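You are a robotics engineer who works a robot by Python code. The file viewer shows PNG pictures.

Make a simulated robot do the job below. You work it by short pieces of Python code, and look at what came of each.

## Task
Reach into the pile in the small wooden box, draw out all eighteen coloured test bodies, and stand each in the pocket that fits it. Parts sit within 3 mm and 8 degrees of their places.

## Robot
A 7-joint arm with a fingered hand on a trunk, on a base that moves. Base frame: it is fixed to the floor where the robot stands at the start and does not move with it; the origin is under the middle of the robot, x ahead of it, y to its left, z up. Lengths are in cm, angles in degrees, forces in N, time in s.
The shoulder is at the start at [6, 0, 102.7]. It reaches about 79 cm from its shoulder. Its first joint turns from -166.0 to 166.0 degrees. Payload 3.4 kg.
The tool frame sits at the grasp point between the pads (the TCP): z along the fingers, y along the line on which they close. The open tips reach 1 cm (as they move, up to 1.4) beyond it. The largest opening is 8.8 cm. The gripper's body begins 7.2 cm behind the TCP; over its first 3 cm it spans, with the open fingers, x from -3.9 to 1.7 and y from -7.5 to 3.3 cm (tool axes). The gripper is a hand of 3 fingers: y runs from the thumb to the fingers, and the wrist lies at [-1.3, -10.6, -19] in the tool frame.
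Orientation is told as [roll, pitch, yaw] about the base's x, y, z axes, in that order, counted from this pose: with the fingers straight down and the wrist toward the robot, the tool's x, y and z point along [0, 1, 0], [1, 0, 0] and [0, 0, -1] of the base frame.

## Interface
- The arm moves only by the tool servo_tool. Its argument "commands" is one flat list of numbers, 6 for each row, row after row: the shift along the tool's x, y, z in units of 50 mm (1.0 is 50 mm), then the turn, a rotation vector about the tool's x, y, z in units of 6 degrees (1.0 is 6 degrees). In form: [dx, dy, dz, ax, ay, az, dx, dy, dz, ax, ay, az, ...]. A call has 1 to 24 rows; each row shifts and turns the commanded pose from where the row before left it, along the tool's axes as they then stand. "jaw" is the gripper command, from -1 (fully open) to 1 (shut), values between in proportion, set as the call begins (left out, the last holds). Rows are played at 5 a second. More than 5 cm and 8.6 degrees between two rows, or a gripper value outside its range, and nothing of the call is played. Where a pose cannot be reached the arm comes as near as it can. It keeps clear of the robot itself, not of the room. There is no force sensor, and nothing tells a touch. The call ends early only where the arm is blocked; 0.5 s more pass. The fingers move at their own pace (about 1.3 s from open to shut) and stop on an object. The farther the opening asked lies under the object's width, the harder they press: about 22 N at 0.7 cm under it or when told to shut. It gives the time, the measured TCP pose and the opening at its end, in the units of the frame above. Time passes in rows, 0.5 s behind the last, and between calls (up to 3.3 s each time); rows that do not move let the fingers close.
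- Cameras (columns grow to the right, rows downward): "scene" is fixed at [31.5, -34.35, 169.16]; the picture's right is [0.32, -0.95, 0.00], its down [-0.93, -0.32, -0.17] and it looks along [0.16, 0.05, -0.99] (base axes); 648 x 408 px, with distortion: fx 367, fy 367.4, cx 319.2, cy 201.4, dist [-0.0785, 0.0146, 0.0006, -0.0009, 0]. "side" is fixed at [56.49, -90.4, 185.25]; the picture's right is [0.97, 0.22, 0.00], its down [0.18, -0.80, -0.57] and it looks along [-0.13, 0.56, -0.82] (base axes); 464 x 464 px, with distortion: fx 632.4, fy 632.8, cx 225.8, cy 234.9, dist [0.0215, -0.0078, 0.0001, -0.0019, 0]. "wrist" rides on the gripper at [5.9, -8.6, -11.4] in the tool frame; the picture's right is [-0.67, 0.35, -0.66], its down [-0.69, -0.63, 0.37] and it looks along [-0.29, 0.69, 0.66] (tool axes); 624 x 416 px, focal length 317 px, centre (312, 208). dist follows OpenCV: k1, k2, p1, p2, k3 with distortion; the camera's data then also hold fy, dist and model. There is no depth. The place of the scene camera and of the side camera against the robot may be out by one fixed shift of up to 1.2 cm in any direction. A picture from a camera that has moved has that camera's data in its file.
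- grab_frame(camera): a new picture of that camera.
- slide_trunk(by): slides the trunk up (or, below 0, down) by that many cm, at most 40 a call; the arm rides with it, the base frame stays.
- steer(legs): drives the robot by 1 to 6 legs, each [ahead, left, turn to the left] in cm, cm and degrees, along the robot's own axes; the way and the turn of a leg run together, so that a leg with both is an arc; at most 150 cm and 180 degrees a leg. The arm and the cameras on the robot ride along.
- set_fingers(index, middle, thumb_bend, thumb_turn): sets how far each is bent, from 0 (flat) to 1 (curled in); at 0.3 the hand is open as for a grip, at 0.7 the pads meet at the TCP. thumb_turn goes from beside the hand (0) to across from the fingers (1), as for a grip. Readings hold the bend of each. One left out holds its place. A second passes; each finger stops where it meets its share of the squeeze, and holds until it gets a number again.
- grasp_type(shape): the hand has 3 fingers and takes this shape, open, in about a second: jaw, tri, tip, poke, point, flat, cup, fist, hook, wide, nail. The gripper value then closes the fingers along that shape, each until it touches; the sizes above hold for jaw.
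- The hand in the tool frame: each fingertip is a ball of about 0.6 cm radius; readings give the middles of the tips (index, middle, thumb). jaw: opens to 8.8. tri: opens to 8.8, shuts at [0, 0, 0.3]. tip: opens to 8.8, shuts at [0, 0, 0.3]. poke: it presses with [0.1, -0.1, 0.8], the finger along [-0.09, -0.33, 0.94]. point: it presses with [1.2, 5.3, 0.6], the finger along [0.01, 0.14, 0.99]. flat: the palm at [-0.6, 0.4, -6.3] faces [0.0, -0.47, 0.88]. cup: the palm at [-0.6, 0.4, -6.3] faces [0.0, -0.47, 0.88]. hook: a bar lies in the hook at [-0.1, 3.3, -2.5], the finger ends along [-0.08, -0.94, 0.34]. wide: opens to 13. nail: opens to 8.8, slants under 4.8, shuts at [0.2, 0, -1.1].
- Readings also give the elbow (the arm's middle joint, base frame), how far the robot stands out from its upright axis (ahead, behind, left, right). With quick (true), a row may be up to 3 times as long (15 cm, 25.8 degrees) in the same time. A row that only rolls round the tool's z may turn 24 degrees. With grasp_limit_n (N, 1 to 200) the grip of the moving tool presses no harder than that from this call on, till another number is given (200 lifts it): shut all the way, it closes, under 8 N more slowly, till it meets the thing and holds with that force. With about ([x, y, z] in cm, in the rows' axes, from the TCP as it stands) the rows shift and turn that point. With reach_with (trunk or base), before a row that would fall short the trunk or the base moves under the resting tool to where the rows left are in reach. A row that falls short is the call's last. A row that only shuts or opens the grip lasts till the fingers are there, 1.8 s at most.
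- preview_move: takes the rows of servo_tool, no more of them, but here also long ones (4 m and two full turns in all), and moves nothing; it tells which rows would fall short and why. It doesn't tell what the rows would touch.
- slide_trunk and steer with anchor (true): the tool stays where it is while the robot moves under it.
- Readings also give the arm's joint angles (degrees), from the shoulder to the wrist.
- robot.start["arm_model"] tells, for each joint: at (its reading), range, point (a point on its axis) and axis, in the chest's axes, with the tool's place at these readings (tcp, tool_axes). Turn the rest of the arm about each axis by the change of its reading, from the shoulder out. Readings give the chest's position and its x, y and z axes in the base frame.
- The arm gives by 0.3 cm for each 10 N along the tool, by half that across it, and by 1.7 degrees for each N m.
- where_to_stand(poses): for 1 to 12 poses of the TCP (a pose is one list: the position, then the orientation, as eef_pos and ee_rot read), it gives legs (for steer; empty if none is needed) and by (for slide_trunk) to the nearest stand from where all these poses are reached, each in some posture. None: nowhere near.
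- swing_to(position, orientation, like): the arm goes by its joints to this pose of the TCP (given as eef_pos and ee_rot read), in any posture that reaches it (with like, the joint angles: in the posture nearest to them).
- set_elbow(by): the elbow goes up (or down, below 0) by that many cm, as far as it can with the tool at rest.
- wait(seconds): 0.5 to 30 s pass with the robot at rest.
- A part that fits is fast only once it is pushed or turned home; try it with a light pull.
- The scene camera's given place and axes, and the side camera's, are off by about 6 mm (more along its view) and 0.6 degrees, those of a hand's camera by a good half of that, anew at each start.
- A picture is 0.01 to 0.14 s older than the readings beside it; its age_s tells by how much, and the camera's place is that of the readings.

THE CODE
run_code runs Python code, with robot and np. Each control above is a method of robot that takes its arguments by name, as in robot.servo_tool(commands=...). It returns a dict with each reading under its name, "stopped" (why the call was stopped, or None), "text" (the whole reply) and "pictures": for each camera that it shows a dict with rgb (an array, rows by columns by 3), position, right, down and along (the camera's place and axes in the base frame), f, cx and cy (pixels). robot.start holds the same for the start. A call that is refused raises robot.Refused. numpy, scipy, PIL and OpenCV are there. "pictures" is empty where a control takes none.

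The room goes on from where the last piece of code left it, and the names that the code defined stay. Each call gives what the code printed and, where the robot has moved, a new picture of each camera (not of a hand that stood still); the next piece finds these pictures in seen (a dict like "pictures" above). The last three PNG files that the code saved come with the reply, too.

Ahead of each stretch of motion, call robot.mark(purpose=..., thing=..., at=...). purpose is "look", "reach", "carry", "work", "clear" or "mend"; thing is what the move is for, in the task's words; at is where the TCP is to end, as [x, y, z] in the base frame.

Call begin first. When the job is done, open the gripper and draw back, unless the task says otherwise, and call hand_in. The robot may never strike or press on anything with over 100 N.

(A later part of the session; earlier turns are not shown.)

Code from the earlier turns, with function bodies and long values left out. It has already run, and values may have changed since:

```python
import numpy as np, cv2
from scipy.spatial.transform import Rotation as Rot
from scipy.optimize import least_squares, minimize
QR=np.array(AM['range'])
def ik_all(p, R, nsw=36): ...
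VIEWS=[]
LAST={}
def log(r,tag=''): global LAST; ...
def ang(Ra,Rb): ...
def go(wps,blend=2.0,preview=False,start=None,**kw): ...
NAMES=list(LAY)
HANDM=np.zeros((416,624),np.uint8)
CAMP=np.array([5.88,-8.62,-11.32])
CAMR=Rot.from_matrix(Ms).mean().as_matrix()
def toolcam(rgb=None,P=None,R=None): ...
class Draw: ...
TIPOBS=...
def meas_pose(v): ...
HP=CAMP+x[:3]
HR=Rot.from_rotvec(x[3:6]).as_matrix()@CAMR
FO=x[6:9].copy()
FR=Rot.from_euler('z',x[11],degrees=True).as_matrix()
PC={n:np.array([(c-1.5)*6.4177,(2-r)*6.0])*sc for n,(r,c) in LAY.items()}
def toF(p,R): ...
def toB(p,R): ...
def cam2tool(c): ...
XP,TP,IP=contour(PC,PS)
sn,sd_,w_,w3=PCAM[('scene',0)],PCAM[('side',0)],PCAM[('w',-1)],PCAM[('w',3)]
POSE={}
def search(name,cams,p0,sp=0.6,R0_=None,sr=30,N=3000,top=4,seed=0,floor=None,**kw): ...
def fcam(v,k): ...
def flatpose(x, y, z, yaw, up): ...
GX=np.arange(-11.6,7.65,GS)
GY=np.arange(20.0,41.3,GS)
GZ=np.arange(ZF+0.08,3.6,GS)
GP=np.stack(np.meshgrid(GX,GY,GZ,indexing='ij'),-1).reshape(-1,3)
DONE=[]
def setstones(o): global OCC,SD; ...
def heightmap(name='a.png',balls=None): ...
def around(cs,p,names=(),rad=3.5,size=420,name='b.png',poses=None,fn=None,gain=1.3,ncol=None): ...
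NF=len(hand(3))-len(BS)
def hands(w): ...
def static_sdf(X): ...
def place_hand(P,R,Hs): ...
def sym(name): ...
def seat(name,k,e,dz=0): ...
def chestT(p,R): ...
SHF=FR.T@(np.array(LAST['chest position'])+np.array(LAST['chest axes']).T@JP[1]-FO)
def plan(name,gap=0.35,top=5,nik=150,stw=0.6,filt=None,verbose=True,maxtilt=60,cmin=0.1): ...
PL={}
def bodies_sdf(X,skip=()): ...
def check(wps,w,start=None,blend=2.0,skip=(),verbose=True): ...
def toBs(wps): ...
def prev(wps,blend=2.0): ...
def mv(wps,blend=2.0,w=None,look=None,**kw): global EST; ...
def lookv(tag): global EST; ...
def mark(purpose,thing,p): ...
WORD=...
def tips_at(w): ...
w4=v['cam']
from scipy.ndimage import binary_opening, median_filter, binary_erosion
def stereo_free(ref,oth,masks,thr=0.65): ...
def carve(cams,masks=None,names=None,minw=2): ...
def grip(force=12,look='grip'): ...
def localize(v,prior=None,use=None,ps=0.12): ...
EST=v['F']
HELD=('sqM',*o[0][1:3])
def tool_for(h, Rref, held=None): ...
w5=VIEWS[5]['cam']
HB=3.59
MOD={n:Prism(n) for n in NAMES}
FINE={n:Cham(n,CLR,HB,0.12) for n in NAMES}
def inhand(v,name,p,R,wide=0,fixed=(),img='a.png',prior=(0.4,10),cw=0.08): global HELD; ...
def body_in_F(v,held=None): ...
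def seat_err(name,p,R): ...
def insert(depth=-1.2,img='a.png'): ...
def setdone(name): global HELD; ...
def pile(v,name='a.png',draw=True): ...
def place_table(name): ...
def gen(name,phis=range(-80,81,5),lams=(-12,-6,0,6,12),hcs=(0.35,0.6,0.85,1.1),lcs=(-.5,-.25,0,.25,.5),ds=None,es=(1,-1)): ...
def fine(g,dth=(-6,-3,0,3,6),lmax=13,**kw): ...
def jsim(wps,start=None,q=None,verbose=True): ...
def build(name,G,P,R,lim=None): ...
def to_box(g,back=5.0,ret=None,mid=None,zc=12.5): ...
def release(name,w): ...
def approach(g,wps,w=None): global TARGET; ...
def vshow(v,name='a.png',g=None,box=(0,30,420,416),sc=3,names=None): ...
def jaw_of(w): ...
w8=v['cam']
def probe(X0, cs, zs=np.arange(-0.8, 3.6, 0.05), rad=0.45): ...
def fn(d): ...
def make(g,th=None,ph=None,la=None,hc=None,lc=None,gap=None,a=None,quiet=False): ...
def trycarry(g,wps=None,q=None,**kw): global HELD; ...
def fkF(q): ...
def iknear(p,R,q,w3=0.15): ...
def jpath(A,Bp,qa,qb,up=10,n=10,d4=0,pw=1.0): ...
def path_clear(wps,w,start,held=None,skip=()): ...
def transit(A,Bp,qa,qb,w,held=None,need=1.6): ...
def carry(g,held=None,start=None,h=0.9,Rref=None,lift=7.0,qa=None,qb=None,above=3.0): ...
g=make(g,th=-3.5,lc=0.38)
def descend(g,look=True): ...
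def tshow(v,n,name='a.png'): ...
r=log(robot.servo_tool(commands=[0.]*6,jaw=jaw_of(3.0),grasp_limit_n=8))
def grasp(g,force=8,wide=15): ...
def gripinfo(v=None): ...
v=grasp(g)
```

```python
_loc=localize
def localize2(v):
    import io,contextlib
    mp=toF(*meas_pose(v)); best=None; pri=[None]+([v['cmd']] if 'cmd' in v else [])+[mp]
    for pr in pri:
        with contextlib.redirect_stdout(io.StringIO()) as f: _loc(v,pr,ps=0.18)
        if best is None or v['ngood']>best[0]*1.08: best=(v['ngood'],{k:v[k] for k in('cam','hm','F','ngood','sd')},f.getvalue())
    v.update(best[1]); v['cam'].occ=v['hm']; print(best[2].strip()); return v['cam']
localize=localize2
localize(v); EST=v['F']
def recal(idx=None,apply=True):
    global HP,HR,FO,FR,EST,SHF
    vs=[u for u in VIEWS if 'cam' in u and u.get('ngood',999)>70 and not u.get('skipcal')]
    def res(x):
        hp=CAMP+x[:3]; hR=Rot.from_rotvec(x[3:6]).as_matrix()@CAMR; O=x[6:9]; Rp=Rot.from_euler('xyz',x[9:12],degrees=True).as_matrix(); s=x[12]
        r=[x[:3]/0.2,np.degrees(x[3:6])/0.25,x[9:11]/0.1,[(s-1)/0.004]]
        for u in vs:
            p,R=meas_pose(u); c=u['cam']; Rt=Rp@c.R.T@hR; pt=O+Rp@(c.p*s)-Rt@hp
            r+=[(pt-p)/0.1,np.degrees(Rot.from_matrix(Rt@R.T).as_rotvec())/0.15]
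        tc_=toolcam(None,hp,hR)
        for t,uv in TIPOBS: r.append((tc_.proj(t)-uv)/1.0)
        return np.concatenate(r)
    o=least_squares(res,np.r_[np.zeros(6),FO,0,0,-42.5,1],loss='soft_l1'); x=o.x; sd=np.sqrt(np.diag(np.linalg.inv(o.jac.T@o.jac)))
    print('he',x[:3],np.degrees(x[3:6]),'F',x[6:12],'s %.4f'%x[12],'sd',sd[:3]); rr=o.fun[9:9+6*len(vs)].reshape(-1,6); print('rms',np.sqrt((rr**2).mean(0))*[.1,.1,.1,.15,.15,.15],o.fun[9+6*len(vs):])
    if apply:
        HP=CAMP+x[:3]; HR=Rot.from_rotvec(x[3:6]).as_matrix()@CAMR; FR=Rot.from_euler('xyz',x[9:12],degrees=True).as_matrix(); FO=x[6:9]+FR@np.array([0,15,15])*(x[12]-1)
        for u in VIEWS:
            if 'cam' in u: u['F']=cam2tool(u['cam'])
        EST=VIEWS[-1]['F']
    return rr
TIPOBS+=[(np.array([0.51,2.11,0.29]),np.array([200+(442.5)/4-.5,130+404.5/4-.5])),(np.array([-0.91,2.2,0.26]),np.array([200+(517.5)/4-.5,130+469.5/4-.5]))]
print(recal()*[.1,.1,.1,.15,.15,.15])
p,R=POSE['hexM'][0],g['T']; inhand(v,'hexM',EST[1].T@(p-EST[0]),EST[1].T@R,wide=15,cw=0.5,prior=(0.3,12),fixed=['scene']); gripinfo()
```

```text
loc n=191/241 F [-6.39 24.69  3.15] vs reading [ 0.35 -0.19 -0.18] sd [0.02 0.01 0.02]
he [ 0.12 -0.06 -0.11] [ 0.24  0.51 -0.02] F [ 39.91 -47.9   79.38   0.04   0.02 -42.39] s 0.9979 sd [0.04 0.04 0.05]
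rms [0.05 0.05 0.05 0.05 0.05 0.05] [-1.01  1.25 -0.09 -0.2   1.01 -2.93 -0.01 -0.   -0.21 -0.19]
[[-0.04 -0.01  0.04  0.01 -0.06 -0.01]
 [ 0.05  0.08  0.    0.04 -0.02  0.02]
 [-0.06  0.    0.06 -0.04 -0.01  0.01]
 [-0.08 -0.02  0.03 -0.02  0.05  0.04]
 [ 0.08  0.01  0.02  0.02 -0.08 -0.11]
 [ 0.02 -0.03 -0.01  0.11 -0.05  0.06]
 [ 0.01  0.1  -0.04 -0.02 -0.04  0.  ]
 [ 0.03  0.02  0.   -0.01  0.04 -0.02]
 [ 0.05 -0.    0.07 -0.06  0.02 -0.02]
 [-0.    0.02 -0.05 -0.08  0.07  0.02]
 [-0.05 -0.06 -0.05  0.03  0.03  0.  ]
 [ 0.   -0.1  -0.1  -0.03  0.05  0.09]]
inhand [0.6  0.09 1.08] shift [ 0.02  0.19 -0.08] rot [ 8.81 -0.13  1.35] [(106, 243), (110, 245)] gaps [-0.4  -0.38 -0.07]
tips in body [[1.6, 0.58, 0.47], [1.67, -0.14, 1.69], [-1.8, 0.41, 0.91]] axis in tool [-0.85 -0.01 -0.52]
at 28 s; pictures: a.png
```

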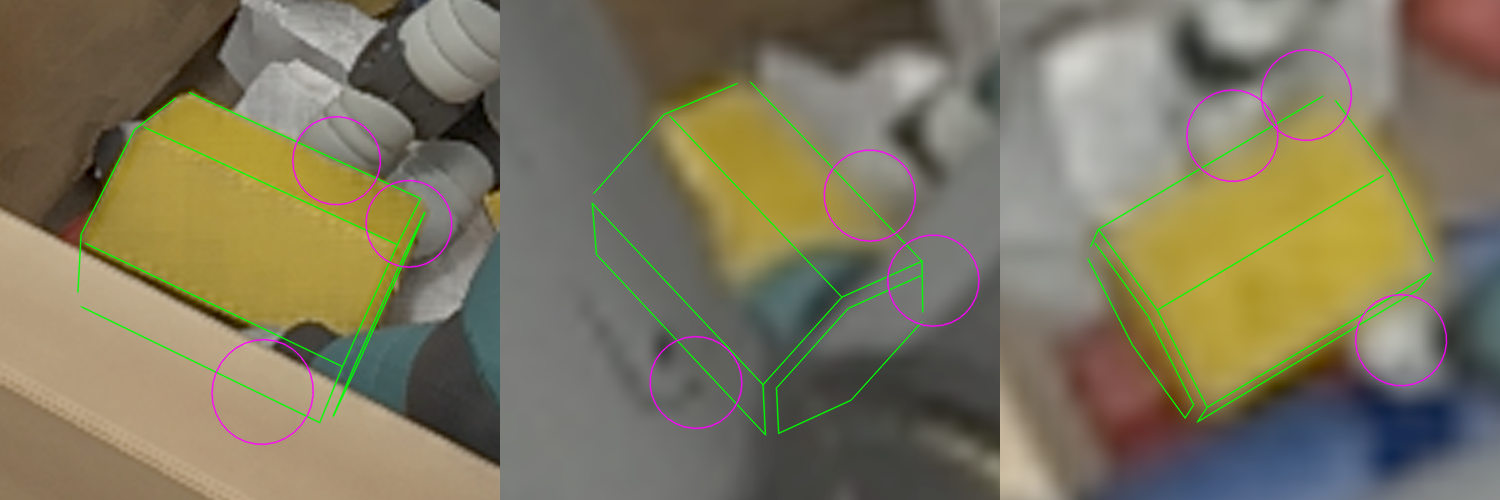

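```python
def depth_for(held=None):
    n,p,R=held or HELD; T=(tips_at(LAST['width'] if held is None else 2.5)-p)@R; e=-np.sign(R[2,2]); low=(T[:,2]*e+HB/2-0.6).min(); return max(-1.22,0.13-low)
def place_opts(held=None,q=None,w=None,show=6):
    n,ph,Rh=held or HELD; q=np.array(LAST['joint angles']) if q is None else q; e=-np.sign(Rh[2,2]); out=[]; dp=depth_for(held); w=w or LAST['width']+1.1
    for k in range(len(sym(n))):
        Rb=seat(n,k,e)[1]; R=Rb@Rh.T; P=np.r_[PC[n],dp+HB/2]-R@ph; Hs=hands([w]); X=place_hand(P[None],R[None],Hs)[0]; r=Hs[0,:,3]
        st=static_sdf(X)-r; bd=bodies_sdf(X[None],(n,))[0]-r; c=min(st[NF:].min()-0.4,st[3:NF].min()+0.3,bd.min())
        a,b,cc,Rc=chestT(P,R); qs,el=ik_all(a,b,72)
        if not len(qs) or c<-0.3: continue
        el=(el@Rc.T+cc-FO)@FR; mg=np.minimum(qs-QR[:,0],QR[:,1]-qs).min(1)
        cost=np.abs(qs-q)@np.array([1,1,1,.5,.6,.6,.5])/100+np.clip(12-mg,0,99)*0.15+np.clip(34-el[:,2],0,99)*0.06+np.abs(qs[:,2])/100; i=cost.argmin()
        out.append(dict(cost=cost[i]+3*np.clip(0.7-c,0,9),k=k,P=P,R=R,q=qs[i],c=c,far=st[NF:].min(),bd=bd.min()))
    out.sort(key=lambda o:o['cost'])
    for o in out[:show]: print('k',o['k'],'cost %.2f clr %.2f (far %.1f bodies %.1f)'%(o['cost'],o['c'],o['far'],o['bd']),'ydir %.0f tilt %.0f'%(np.degrees(np.arctan2(o['R'][1,1],o['R'][0,1])),np.degrees(np.arccos(-o['R'][2,2]))),o['q'].round().astype(int).tolist())
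    print('depth',dp); return out
def plancarry(g,o,**kw):
    wps=carry(g,Rref=o['R'],qb=o['q'],**kw); check(wps,LAST['width']); jsim(wps); prev(wps); return wps
O=place_opts(); wps=plancarry(g,O[0]); print(np.array([w[0] for w in wps]))
```

```text
k 5 cost 1.58 clr 0.98 (far 1.4 bodies 3.8) ydir -62 tilt 59 [0, 55, 0, 89, 121, -82, -105]
k 0 cost 1.89 clr 0.98 (far 1.4 bodies 3.8) ydir -2 tilt 59 [1, 34, 0, 138, 54, -60, -78]
k 2 cost 1.92 clr 0.99 (far 3.5 bodies 3.8) ydir 118 tilt 59 [56, 52, 3, 95, 49, 83, 139]
depth -1.22
transit up,d4,pw (20, 10, 1) clear 2.0 len 64 zmax 16.2
{'static': '0.52@0/155 s21', 'bodies': '0.50@0/155 s2', 'stones': '-0.13@0/155 s1', 'held': [0.6, 2.1, 2.4, 4.4, 5.1, 5.5, 4.0, 2.7, 2.2, 2.3, 3.6, 5.1, 6.8, 8.2, 9.0, 9.0, 9.0, 9.0, 9.0, 9.0, 9.0, 8.8, 7.6, 6.7, 5.8, 5.0, 4.5, 4.2, 3.8, 2.0, 0.9]}
jsim step 15 travel [15, 55, 13, 25, 87, 174, 33] end [0, 51, 0, 90, 121, -83, -106] margin 30
every row is in reach
[[-6.43 24.83  4.2 ]
 [-6.43 24.83  6.5 ]
 [-6.43 24.83 10.  ]
 [-0.42 26.61 10.26]
 [ 5.9  26.3  11.8 ]
 [11.54 23.76 13.88]
 [15.73 19.25 15.62]
 [17.89 13.4  16.25]
 [17.71  7.08 15.41]
 [15.13  1.29 13.29]
 [10.4  -3.08 10.54]
 [ 4.15 -5.42  8.08]
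 [-2.61 -5.46  6.77]
 [-2.61 -5.46  3.77]]
at 28 s; pictures: scene, wrist, side
```

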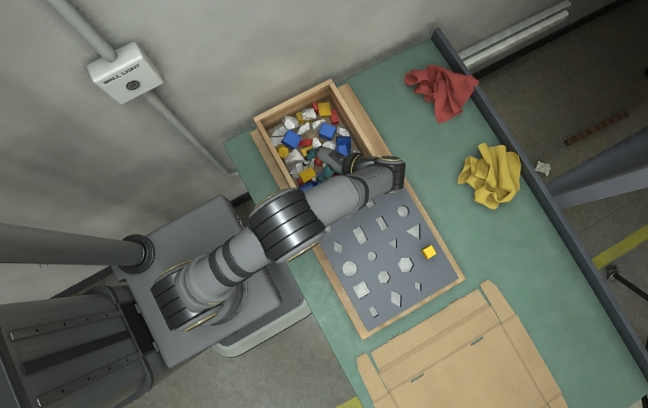

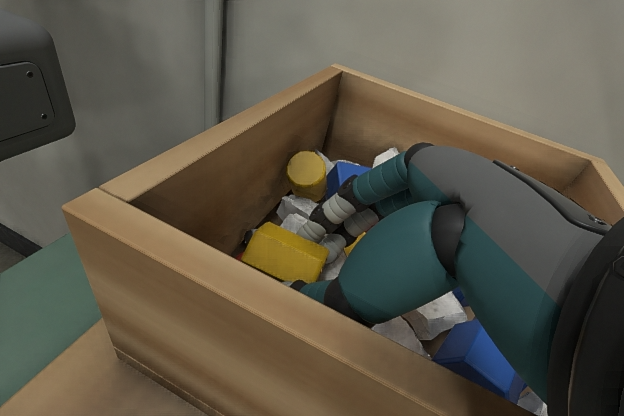

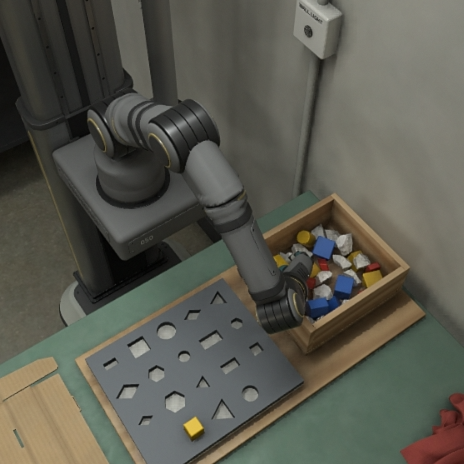

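```python
wps=plancarry(g,O[1]); print(np.array([w[0] for w in wps]))
```

```text
transit up,d4,pw (30, 10, 1) clear 3.2 len 40 zmax 15.8
{'static': '0.52@0/115 s21', 'bodies': '0.50@0/115 s2', 'stones': '-0.13@0/115 s1', 'held': [0.6, 2.1, 2.3, 3.6, 4.2, 4.3, 4.4, 4.4, 4.5, 4.3, 4.5, 4.8, 5.5, 6.5, 7.7, 9.0, 8.7, 7.2, 5.9, 4.8, 3.8, 2.0, 0.9]}
jsim step 31 travel [152, 79, 152, 52, 38, 147, 45] end [1, 29, 0, 140, 56, -58, -81] margin 6
every row is in reach
[[-6.43 24.83  4.2 ]
 [-6.43 24.83  6.5 ]
 [-6.43 24.83 10.  ]
 [-3.93 24.81 11.42]
 [-1.43 23.83 13.1 ]
 [ 0.82 21.9  14.65]
 [ 2.64 19.09 15.67]
 [ 3.9  15.56 15.83]
 [ 4.42 11.48 14.97]
 [ 4.04  7.1  13.17]
 [ 2.61  2.67 10.8 ]
 [ 0.13 -1.53  8.44]
 [-3.17 -5.21  6.77]
 [-3.17 -5.21  3.77]]
at 28 s; pictures: scene, wrist, side
```

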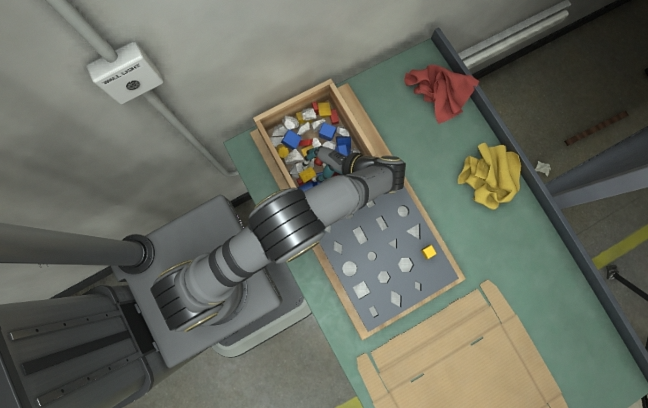

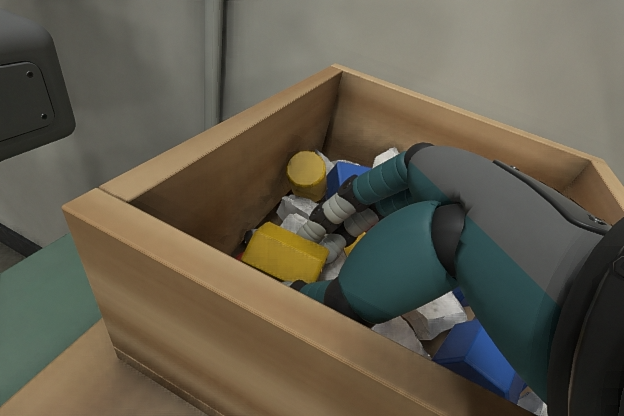

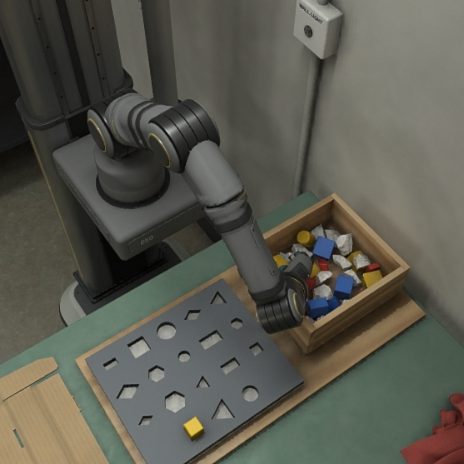

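```python
def pshow(v,name='b.png'):
    n=HELD[0]; d=Draw(v['cam'],(60,90,420,416),3,1.3); d.dots(d.c.proj(XP[(XP-d.c.p)@d.c.R[2]>2]),(0,255,0)); d.save(name)
def docarry(wps,wide=10,fixed=()):
    n=HELD[0]; mark('carry',WORD[n],tool_for(depth_for(),wps[-1][1])[0]); v=mv(wps,look='hover '+n); inhand(v,*HELD,wide=wide,cw=1.0,fixed=fixed); gripinfo(); seat_err(n,*body_in_F(v)); pshow(v); return v
v=docarry(wps)
```

```text
rows 23 t 33.6 at [-3.38 -5.17  3.68] err [-0.2   0.03 -0.09] deg 0.39 w 2.15 q [-6, 29, -6, 140, 56, -56, -80]
loc n=365/371 F [-3.45 -5.18  3.73] vs reading [-0.02 -0.05  0.02] sd [0.   0.01 0.  ]
view 12 true-cmd [-0.27  0.03 -0.04] [-0.42 -0.25 -0.03]
inhand [0.54 0.05 1.09] shift [-0.06 -0.04  0.01] rot [ 0.45 -2.    0.03] [(144, 243)] gaps [-0.39 -0.17  0.08]
tips in body [[1.63, 0.62, 0.46], [1.7, -0.14, 1.64], [-1.75, 0.41, 0.87]] axis in tool [-0.84 -0.01 -0.55]
hexM foot off [-0.31 -0.09] foot z 0.91 tilt 2.4 yaw 0.4
at 34 s; pictures: scene, wrist, side, a.png, b.png
```

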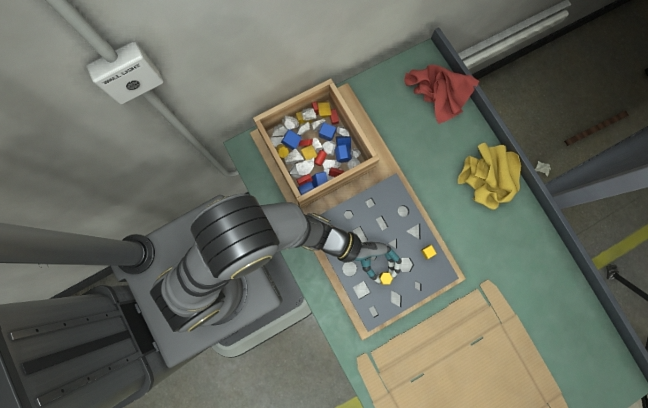

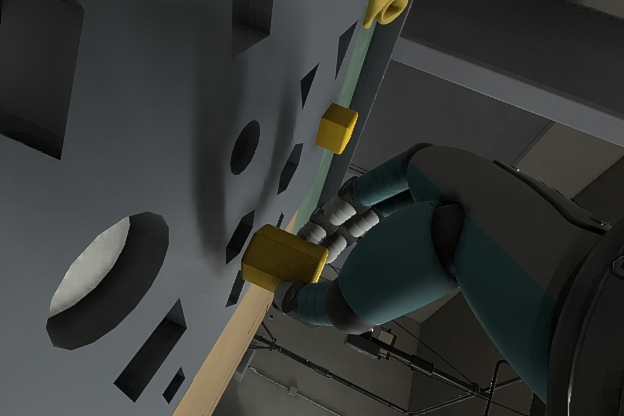

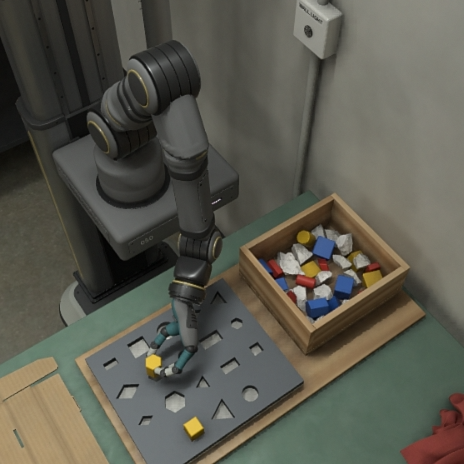

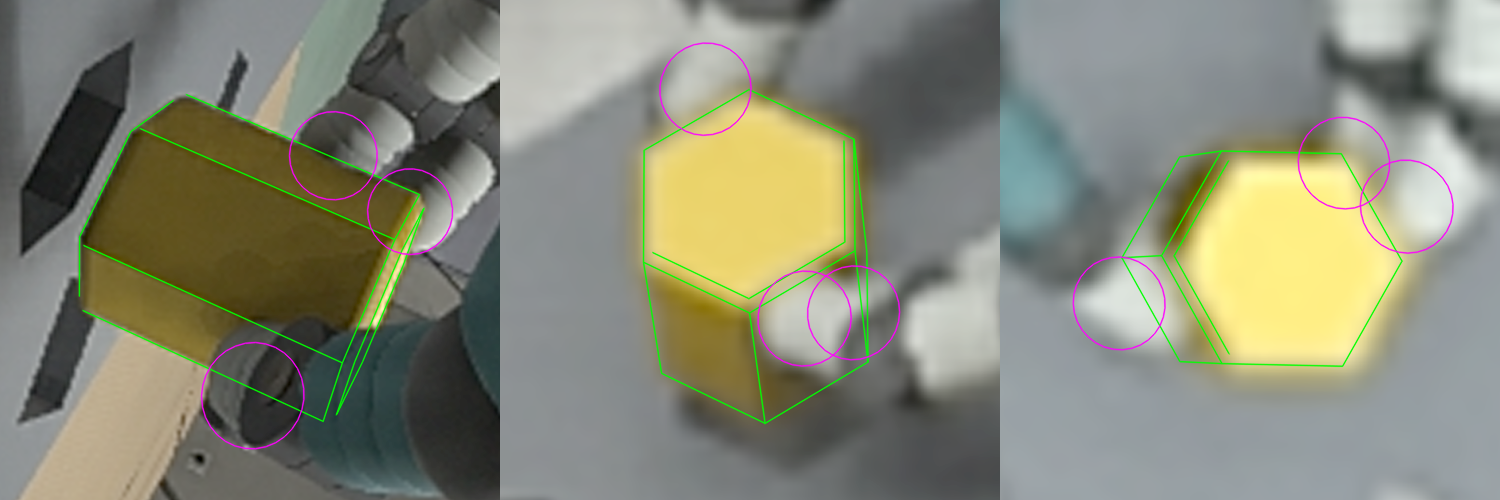

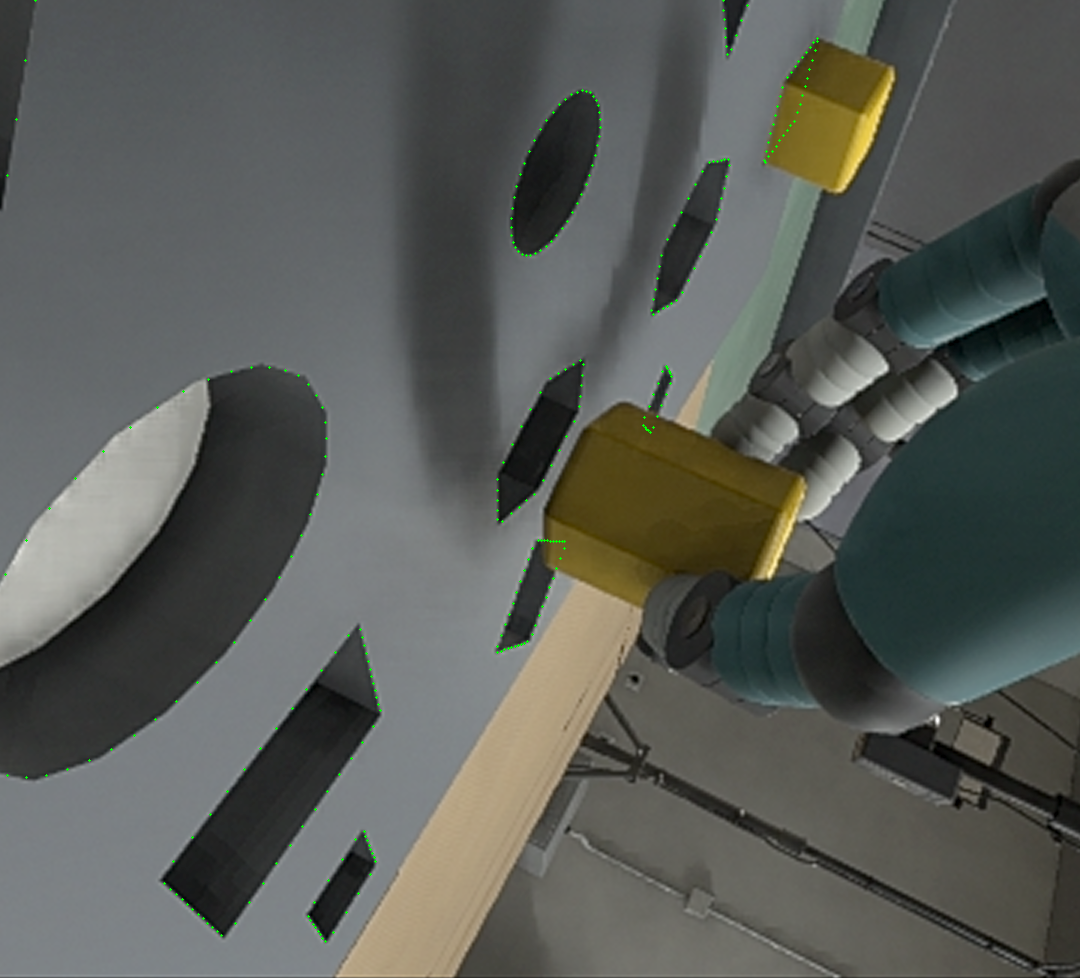

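```python
def insert(depth=None,img='a.png',stage=True,tol=0.07):
    name=HELD[0]; depth=depth_for() if depth is None else depth
    if stage:
        P1,R1=tool_for(0.3,EST[1]); print('corr',P1-EST[0],'%.1f deg'%ang(R1,EST[1]))
        v=mv([(P1,R1,0.6)],blend=1,look='mouth '+name); inhand(v,*HELD,cw=1.0,img=None,prior=(0.1,3)); seat_err(name,*body_in_F(v))
    P1,R1=tool_for(0.15,EST[1]); P2,_=tool_for(depth,EST[1]); e=(P1-EST[0])[:2]
    if np.linalg.norm(e)>0.3: print('too far off, stop',e); return v
    wps=[(P1,R1,0.2),(P2,R1,0.5)]; check(wps,LAST['width'],blend=1)
    v=mv(wps,blend=1,look='in '+name); inhand(v,*HELD,cw=1.0,img=img,prior=(0.12,5)); seat_err(name,*body_in_F(v)); return v
v=insert()
```

```text
corr [ 0.31 -0.03 -0.58] 2.4 deg
rows 2 t 34.7 at [-3.07 -5.19  3.23] err [0.07 0.01 0.08] deg 0.20 w 2.16 q [-5, 29, -6, 139, 54, -54, -78]
loc n=332/345 F [-3.17 -5.21  3.12] vs reading [-0.09 -0.01 -0.1 ] sd [0.01 0.01 0.  ]
view 13 true-cmd [-0.03 -0.   -0.03] [-0.01  0.11  0.19]
inhand [0.54 0.07 1.13] shift [-0.01  0.02  0.04] rot [-1.11 -0.52  0.09] [(132, 243)] gaps [-0.4  -0.18  0.09]
hexM foot off [ 0.01 -0.06] foot z 0.25 tilt 0.8 yaw 1.1
{'static': '0.45@19/20 s0', 'bodies': '3.80@0/20 s68', 'stones': '19.22@19/20 s24', 'held': [0.1, -0.4, -0.9, -1.2]}
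rows 4 t 35.9 at [-2.97 -5.06  1.64] err [ 0.16  0.11 -0.01] deg 0.58 w 2.16 q [-5, 32, -6, 137, 56, -54, -77]
loc n=293/299 F [-3.11 -5.1   1.7 ] vs reading [-0.11  0.05  0.01] sd [0.01 0.01 0.  ]
view 14 true-cmd [0.03 0.08 0.04] [-0.03  0.07 -0.26]
inhand [0.47 0.1  1.19] shift [-0.07  0.03  0.06] rot [-0.05 -1.16 -1.32] [(63, 243)] gaps [-0.43 -0.24  0.12]
hexM foot off [ 0.02 -0.05] foot z -1.15 tilt 1.6 yaw 0.5
at 36 s; pictures: scene, wrist, side, a.png
```

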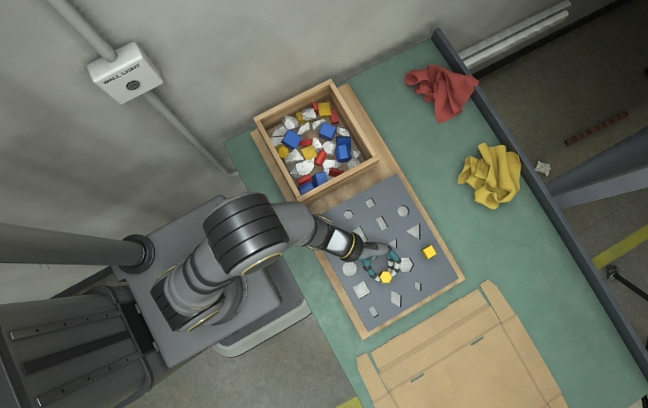

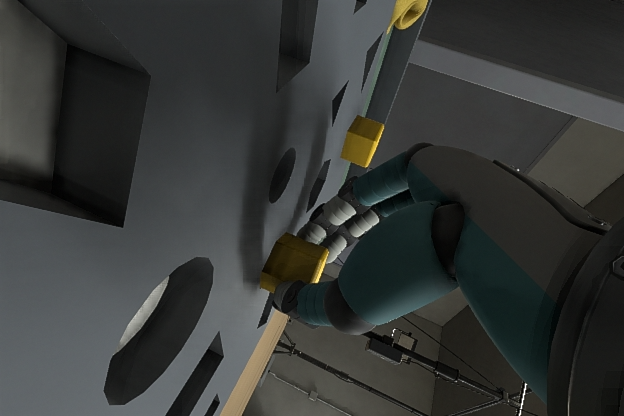

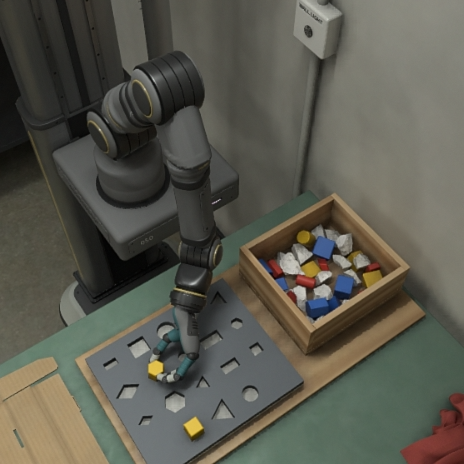

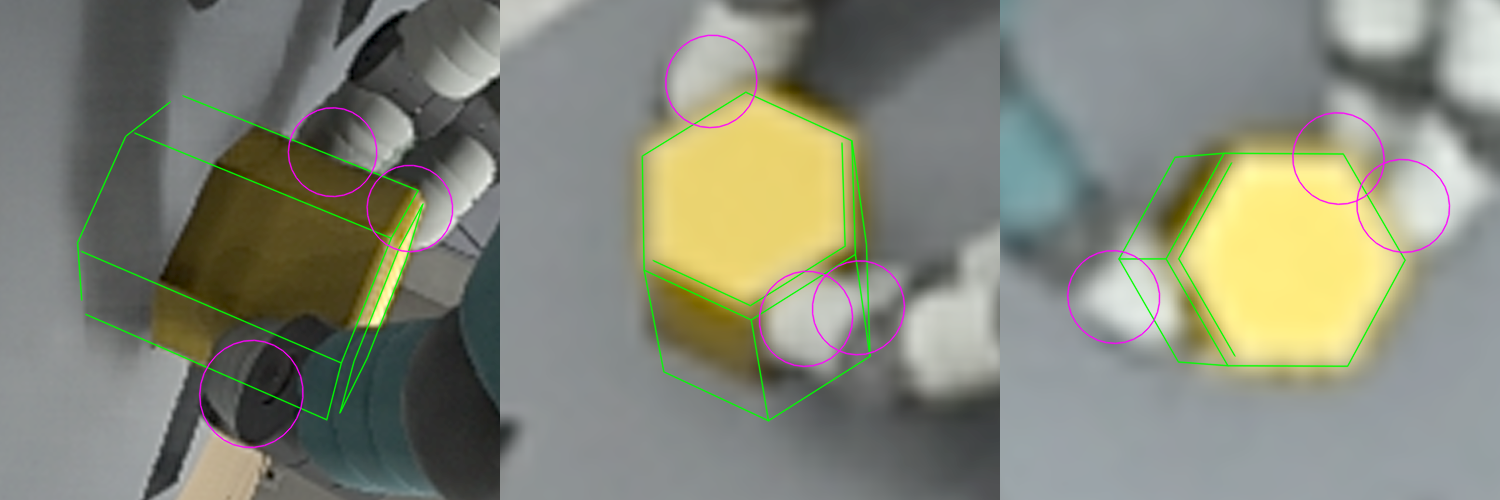

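```python
VIEWS[8]['cam'].poses={n:POSE[n] for n in POSE if n not in DONE}
setdone('hexM'); FIX=[fcam(v,'side'),fcam(v,'scene')]
def recarve(ids,fix=None,minw=2):
    cs=[VIEWS[i]['cam'] for i in ids]; fix=fix or FIX
    setstones(carve(cs+fix,[VIEWS[i]['hm'] for i in ids]+[None]*len(fix),minw=minw))
def refit(n,cs,sp=0.2,sr=10,apply=True,p0=None,R0_=None,N=1500,prior=None):
    o=search(n,cs,POSE[n][0] if p0 is None else p0,sp,None if sr is None else (POSE[n][1] if R0_ is None else R0_),sr or 30,N=N,top=3,floor=-1.03,prior=prior or (sp*1.5,sr or 60))[0]
    print(n,round(o[0],1),'at',o[1],'moved',o[1]-POSE[n][0],'axis',o[2][:,2],o[3],'zmin %.2f'%(FINE[n].V@o[2][2]+o[1][2]).min())
    if apply: POSE[n]=o[1:3]
    return o
refit('hexS',FIX,0.5,30,p0=np.array([-8.3,24.6,0.0]))
stereo_free(w8,[w3],[HANDM]); stereo_free(w3,[w4,w5,w8],[VIEWS[i]['hm'] for i in(4,5,8)])
recarve([3,4,5,8]); pile(v); heightmap('b.png')
def rank(names=None,top=2,nik=50):
    for n in names or [n for n in NAMES if n not in DONE]: PL[n]=plan(n,top=top,nik=nik,stw=1.0)
rank(['cirS','hexL','sqL','rhS','triS','recL','cirM','hexS','rhL','cirL'])
```

```text
hexS 15.0 at [-8.46 24.74  0.1 ] moved [ 0.84 -0.16  0.14] axis [ 1.   -0.05 -0.02] [(111, 209), (90, 207)] zmin -0.98
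cirS s-1.21 G [0.0, -65.0, 6.0, 1.1, 0.3] w1.90 ang [20.0, 27.0] clr [ 0.79  0.01 -0.49] pc0.43 dz0.00 tilt25 ydir126>100 [-13, 62, 3, 61, 25, 93, -108] [13, 51, -37, 124, 95, 96, 117]
cirS s-1.34 G [0.0, -60.0, -6.0, 0.85, 0.15] w1.95 ang [17.0, 23.0] clr [ 0.36 -0.09 -0.57] pc0.69 dz0.00 tilt30 ydir120>95 [-13, 63, 3, 60, 24, 92, -100] [12, 51, -38, 125, 97, 96, 126]
hexL s-1.93 G [0.0, 65.0, -12.0, 0.85, -0.3] w3.34 ang [12.0, 21.0] clr [ 0.53 -0.12 -1.19] pc0.67 dz0.00 tilt28 ydir166>-11 [18, 45, 38, 95, -8, 55, -156] [60, 62, 11, 91, 75, 68, -78]
hexL s-2.10 G [0.0, 60.0, -12.0, 0.6, -0.15] w3.35 ang [12.0, 12.0] clr [ 0.33 -0.18 -1.22] pc0.53 dz0.03 tilt31 ydir167>-10 [28, 51, 50, 96, -18, 55, -155] [59, 59, 11, 94, 76, 65, -82]
sqL s-0.15 G [0.0, 70.0, 0.0, 0.6, -1.2] w3.03 ang [0.0, 14.0] clr [ 1.36  0.23 -0.04] pc0.40 dz0.33 tilt20 ydir38>0 [-27, 29, 8, 119, 66, -19, -83] [65, 60, 1, 95, 61, 85, -79]
sqL s-0.24 G [0.0, 65.0, 0.0, 0.6, -1.2] w3.03 ang [1.0, 20.0] clr [ 1.02  0.15 -0.04] pc0.49 dz0.30 tilt25 ydir38>0 [-30, 30, 8, 119, 68, -24, -85] [64, 56, 1, 98, 61, 81, -81]
rhS s-1.00 G [31.57, -20.0, -12.0, 1.1, 0.3] w1.37 ang [12.0, 19.0] clr [ 1.24 -0.25 -0.47] pc1.01 dz0.00 tilt27 ydir-12>36 [-4, 30, 27, 113, 149, -31, -112] [4, 47, -46, 113, 110, 67, -159]
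rhS s-1.19 G [31.57, -15.0, -12.0, 1.1, 0.3] w1.37 ang [12.0, 22.0] clr [ 1.18 -0.28 -0.57] pc1.01 dz0.00 tilt29 ydir-13>35 [0, 29, 30, 115, 149, -26, -109] [58, 38, 15, 110, 78, 37, -153]
triS s-1.53 G [0.0, 60.0, 0.0, 0.85, -0.75] w0.77 ang [30.0, 30.0] clr [ 0.97  0.45 -0.95] pc0.29 dz0.02 tilt30 ydir43>0 [-20, 19, 3, 144, 17, -35, -47] [43, 56, -1, 94, 77, 71, -77]
triS s-1.62 G [0.0, 65.0, 0.0, 0.85, -0.75] w0.77 ang [30.0, 30.0] clr [ 0.79  0.45 -0.96] pc0.28 dz0.05 tilt25 ydir43>0 [-18, 18, 2, 143, 6, -30, -37] [44, 59, 0, 91, 77, 75, -74]
recL none (clearance)
cirM s-0.50 G [0.0, -10.0, -12.0, 1.1, 0.15] w2.63 ang [25.0, 31.0] clr [ 0.47  0.55 -0.52] pc0.88 dz0.00 tilt25 ydir-87>-73 [-6, 33, 38, 110, 150, -61, -36] [-5, 50, 8, 84, 118, -70, -62]
cirM s-0.51 G [0.0, -15.0, -12.0, 1.1, 0.15] w2.64 ang [25.0, 31.0] clr [ 0.43  0.57 -0.54] pc0.75 dz0.00 tilt22 ydir-70>-57 [-22, 26, 22, 114, 152, -53, -49] [-15, 46, -5, 92, 119, -57, -72]
hexS none (walls)
rhL none (clearance)
cirL none (walls)
at 36 s; pictures: a.png, b.png
```

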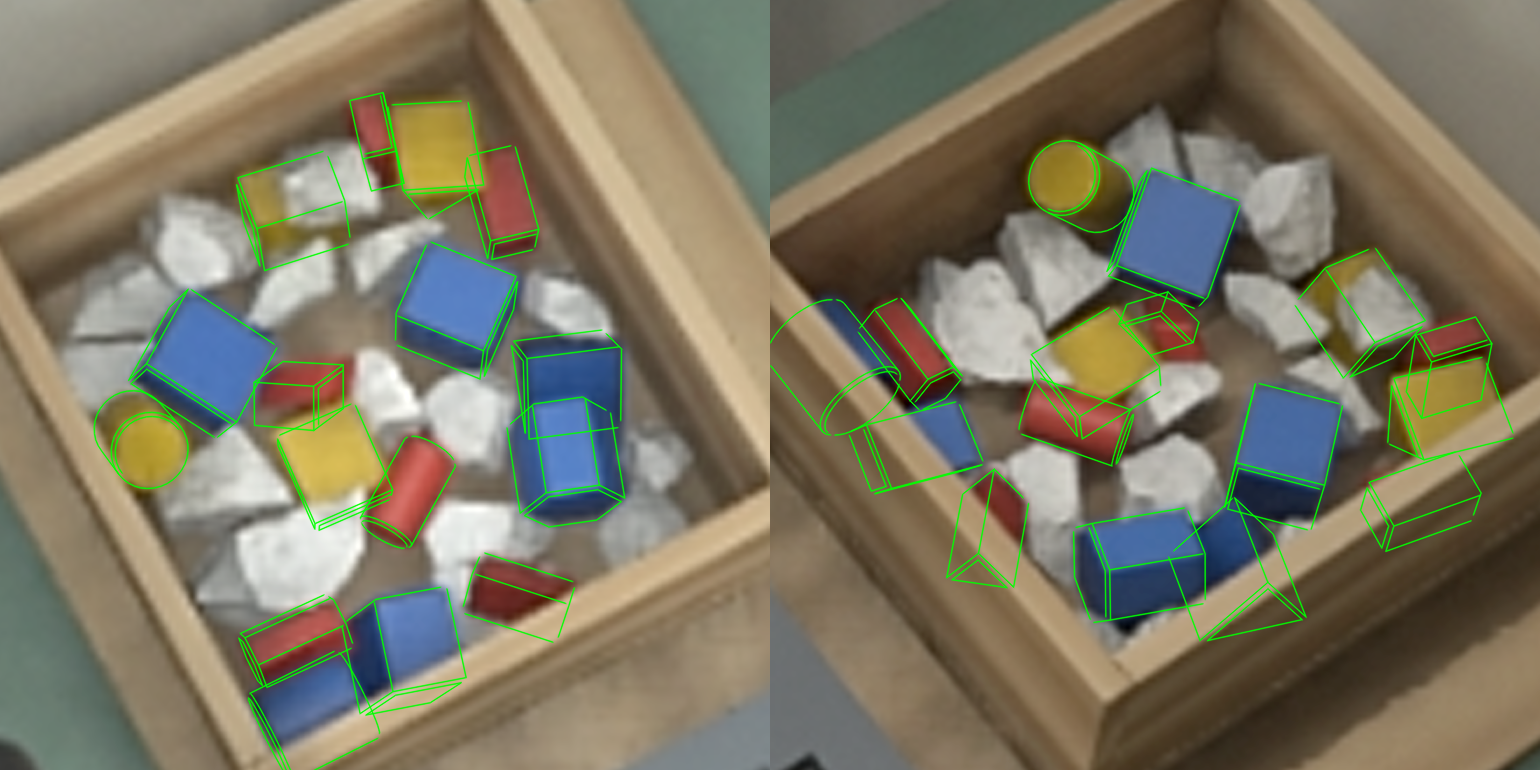

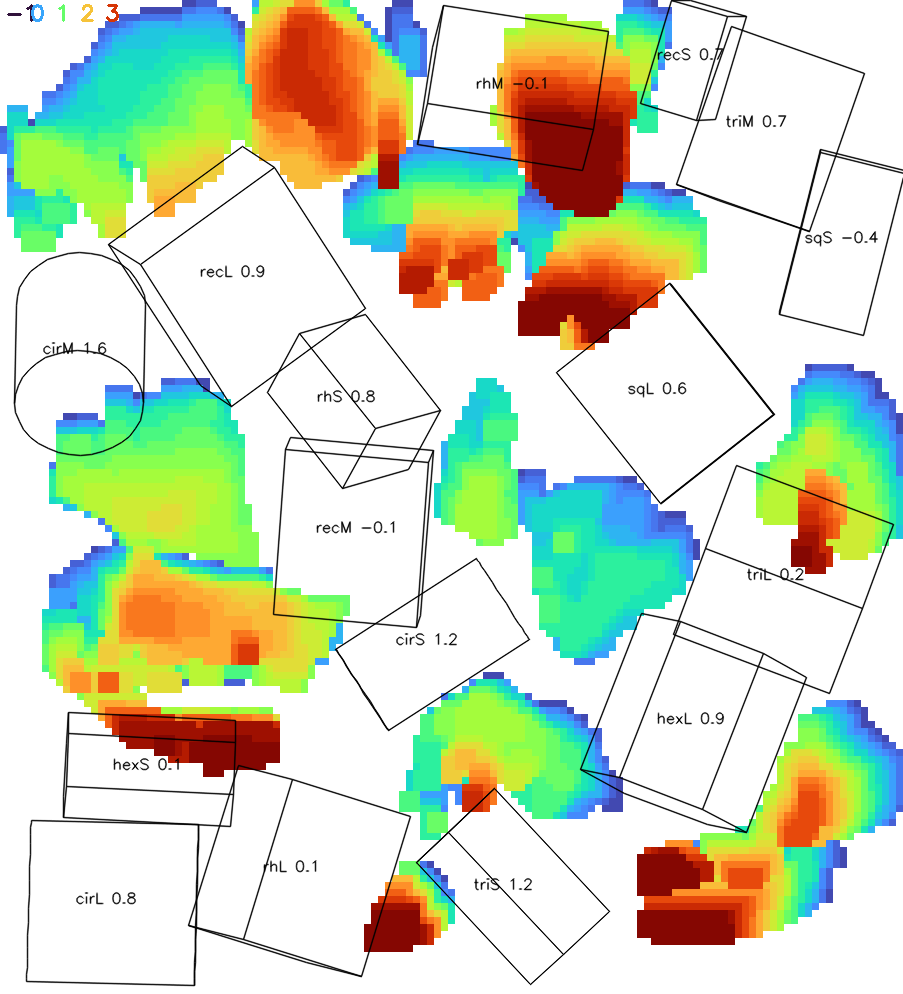

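```python
_carve=carve
def carve(cams,masks=None,names=None,minw=2):
    o=_carve(cams,masks,names,minw).ravel().copy(); idx=np.nonzero(o)[0]
    for c in cams:
        for n,(p,R) in (getattr(c,'poses',None) or {}).items():
            k=np.linalg.norm(GP[idx]-p,axis=1)<3.2; o[idx[k][MOD[n].sdf((GP[idx[k]]-p)@R)<0.12]]=False
    o=binary_opening(o.reshape(len(GX),len(GY),len(GZ)),np.ones((3,3,3)))
    from scipy.ndimage import label
    L,n=label(o); sz=np.bincount(L.ravel())
    for i in range(1,n+1):
        if sz[i]<250: o[L==i]=False
    return o
refit('rhS',FIX,0.5,None,p0=np.array([-3.6,32.6,0.0]),N=3000); refit('recM',FIX,0.25,8,R0_=flatpose(0,0,0,85,0)[1],p0=np.array([-4.2,29.8,-0.15]))
recarve([3,4,5,8]); pile(v); heightmap('b.png')
a=plan('sqL',top=5,nik=80,stw=1.0)
```

```text
rhS 12.3 at [-3.58 32.89  0.83] moved [0.51 0.27 0.04] axis [-0.61  0.47 -0.64] [(91, 179), (104, 176)] zmin -0.79
recM 4.8 at [-4.06 29.89  0.21] moved [0.05 0.08 0.27] axis [ 0.08  1.   -0.04] [(45, 221), (71, 225)] zmin -0.84
sqL s-0.15 G [0.0, 70.0, 0.0, 0.6, -1.2] w3.03 ang [0.0, 14.0] clr [ 1.36  0.23 -0.04] pc0.40 dz0.33 tilt20 ydir38>0 [-27, 29, 8, 119, 66, -19, -83] [65, 60, 1, 95, 61, 85, -79]
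sqL s-0.24 G [0.0, 65.0, 0.0, 0.6, -1.2] w3.03 ang [1.0, 20.0] clr [ 1.02  0.15 -0.04] pc0.49 dz0.30 tilt25 ydir38>0 [-30, 30, 8, 119, 68, -24, -85] [64, 56, 1, 98, 61, 81, -81]
sqL s-0.32 G [0.0, 70.0, -6.0, 0.6, -0.9] w3.05 ang [6.0, 6.0] clr [ 0.67  0.24 -0.11] pc0.29 dz0.25 tilt21 ydir40>-6 [-5, 33, 30, 123, 46, -29, -73] [73, 59, 9, 100, 60, 79, -81]
sqL s-0.54 G [0.0, 70.0, 12.0, 1.1, -1.2] w3.12 ang [12.0, 12.0] clr [ 0.6   0.65 -0.05] pc0.33 dz0.00 tilt23 ydir-146>11 [-23, 62, -3, 53, 12, 94, 156] [56, 63, -4, 85, 56, 93, -74]
sqL s-0.64 G [0.0, 60.0, 6.0, 0.6, -1.2] w3.05 ang [6.0, 11.0] clr [ 0.83 -0.07 -0.02] pc0.47 dz0.38 tilt31 ydir35>5 [-37, 32, 3, 113, 90, -28, -105] [64, 54, 3, 97, 54, 78, -78]
at 36 s; pictures: a.png, b.png
```

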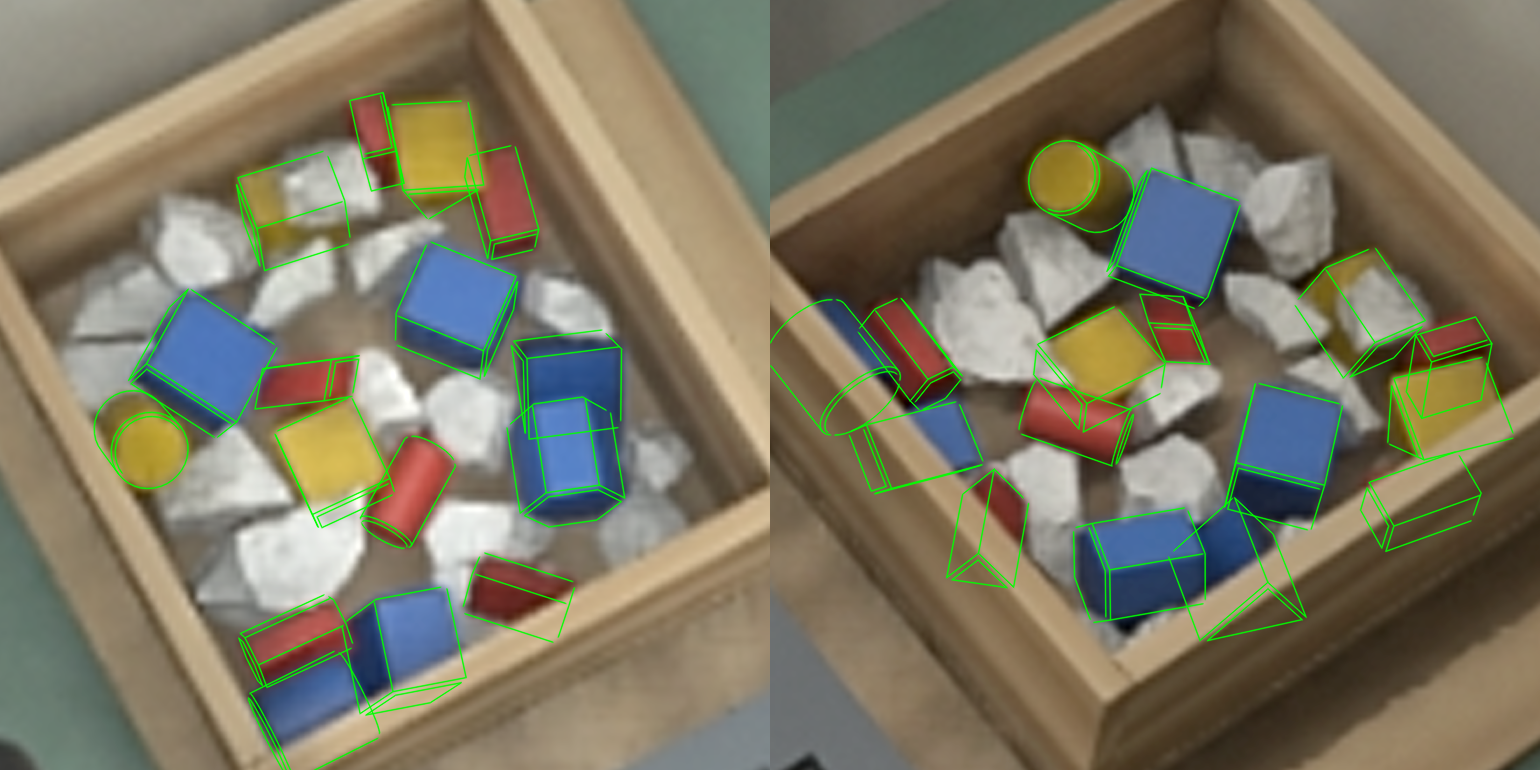

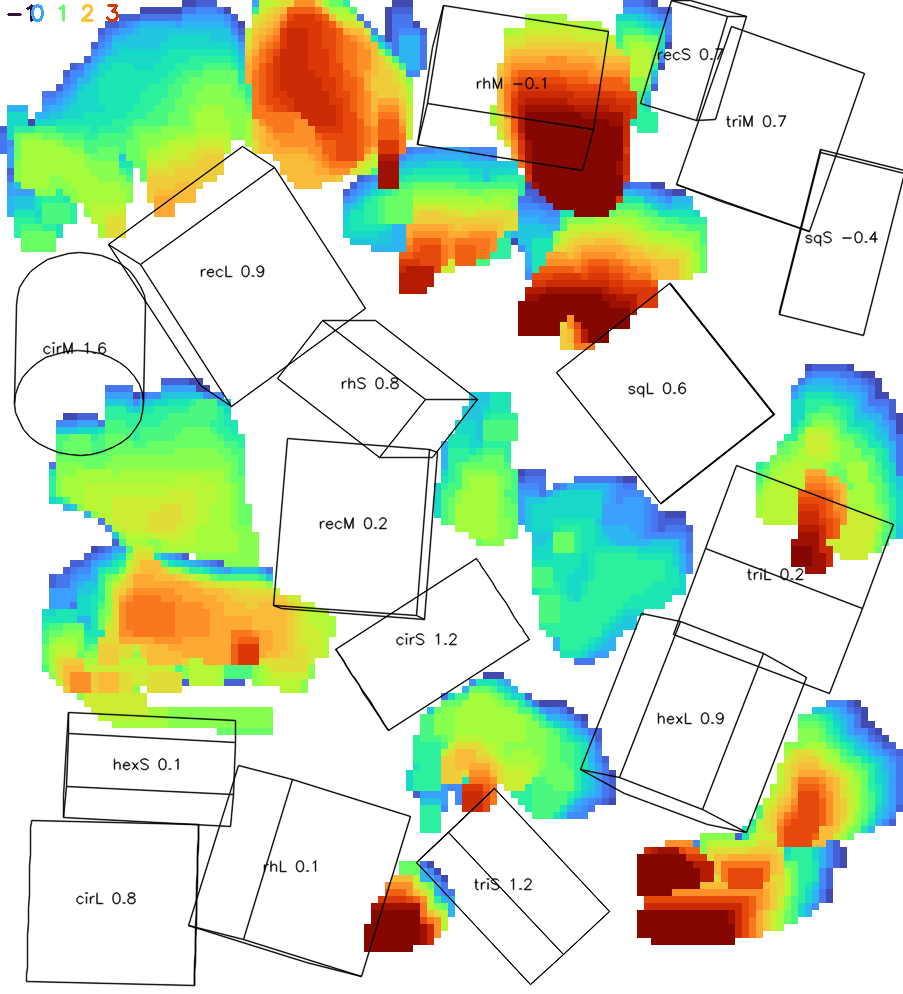

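```python
def to_box(g,back=4.5,w=None,up=2.6,ret=(0,0,1),top=None,qa=None):
    P,R=EST; p1=P+np.array(ret)*up; pre=g['P']+g['a']*back; tp=pre+[0,0,max(1.0,(top or 9.5)-pre[2])]; w=w or g['w']+2*g['gap']
    wps=[(p1,R,2.2)]+transit((p1,R),(tp,g['R']),np.array(LAST['joint angles']),g['qa'] if qa is None else qa,w)+[(pre,g['R'],3.0)]
    check(wps,w); jsim(wps); prev(wps); return wps
def ok_rows(wps): return 'every row is in reach' in go(toBs(wps),preview=True,start=toB(*EST))
g=make(a[1],ph=65,hc=0.7,lc=-1.0,gap=0.4); trycarry(g); wps=to_box(g)
if ok_rows(wps):
    release('hexM',3.7); v=approach(g,wps,w=3.9); vshow(v,g=g)
```

```text
G [ 0.  65.   0.   0.7 -1. ] w3.03 ang [0. 0. 0.] contacts(lat,ax) [[-0.74, 1.25], [-1.36, -0.02], [-0.93, 0.81]] clr [ 0.82 -0.06 -0.17] dz0.20 tips z [1.3  1.92 1.47]
transit up,d4,pw (20, 10, 0.7) clear 1.9 len 49 zmax 13.4
{'static': '1.26@0/95 s69', 'bodies': '0.13@0/95 s3', 'stones': '-0.37@2/95 s0', 'held': [0.7, 1.5, 3.4, 2.1, 2.5, 2.9, 2.0, 2.4, 3.4, 5.7, 6.1, 5.3, 4.7, 4.2, 2.6, 2.0, 3.2, 1.9, 0.9]}
jsim step 15 travel [92, 68, 41, 29, 69, 120, 76] end [45, 55, -22, 100, 75, 95, -85] margin 20
transit up,d4,pw (16, 10, 1) clear 2.8 len 41 zmax 11.4
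{'static': '0.71@0/70 s0', 'bodies': '0.57@0/70 s0', 'stones': '2.15@69/70 s0'}
jsim step 16 travel [72, 46, 75, 27, 50, 26, 48] end [-20, 25, 22, 119, 83, -29, -102] margin 6
every row is in reach
open 3.69 37.4
rows 14 t 40.7 at [ 0.82 34.86  5.75] err [ 0.01 -0.15 -0.09] deg 0.17 w 3.85 q [-27, 24, 14, 119, 83, -26, -100]
loc n=209/280 F [ 0.65 34.94  5.84] vs reading [-0.1   0.09  0.08] sd [0.02 0.01 0.02]
view 15 true-cmd [-0.16 -0.07 -0.  ] [ 0.07 -0.04 -0.22]
at 41 s; pictures: scene, wrist, side, a.png
```

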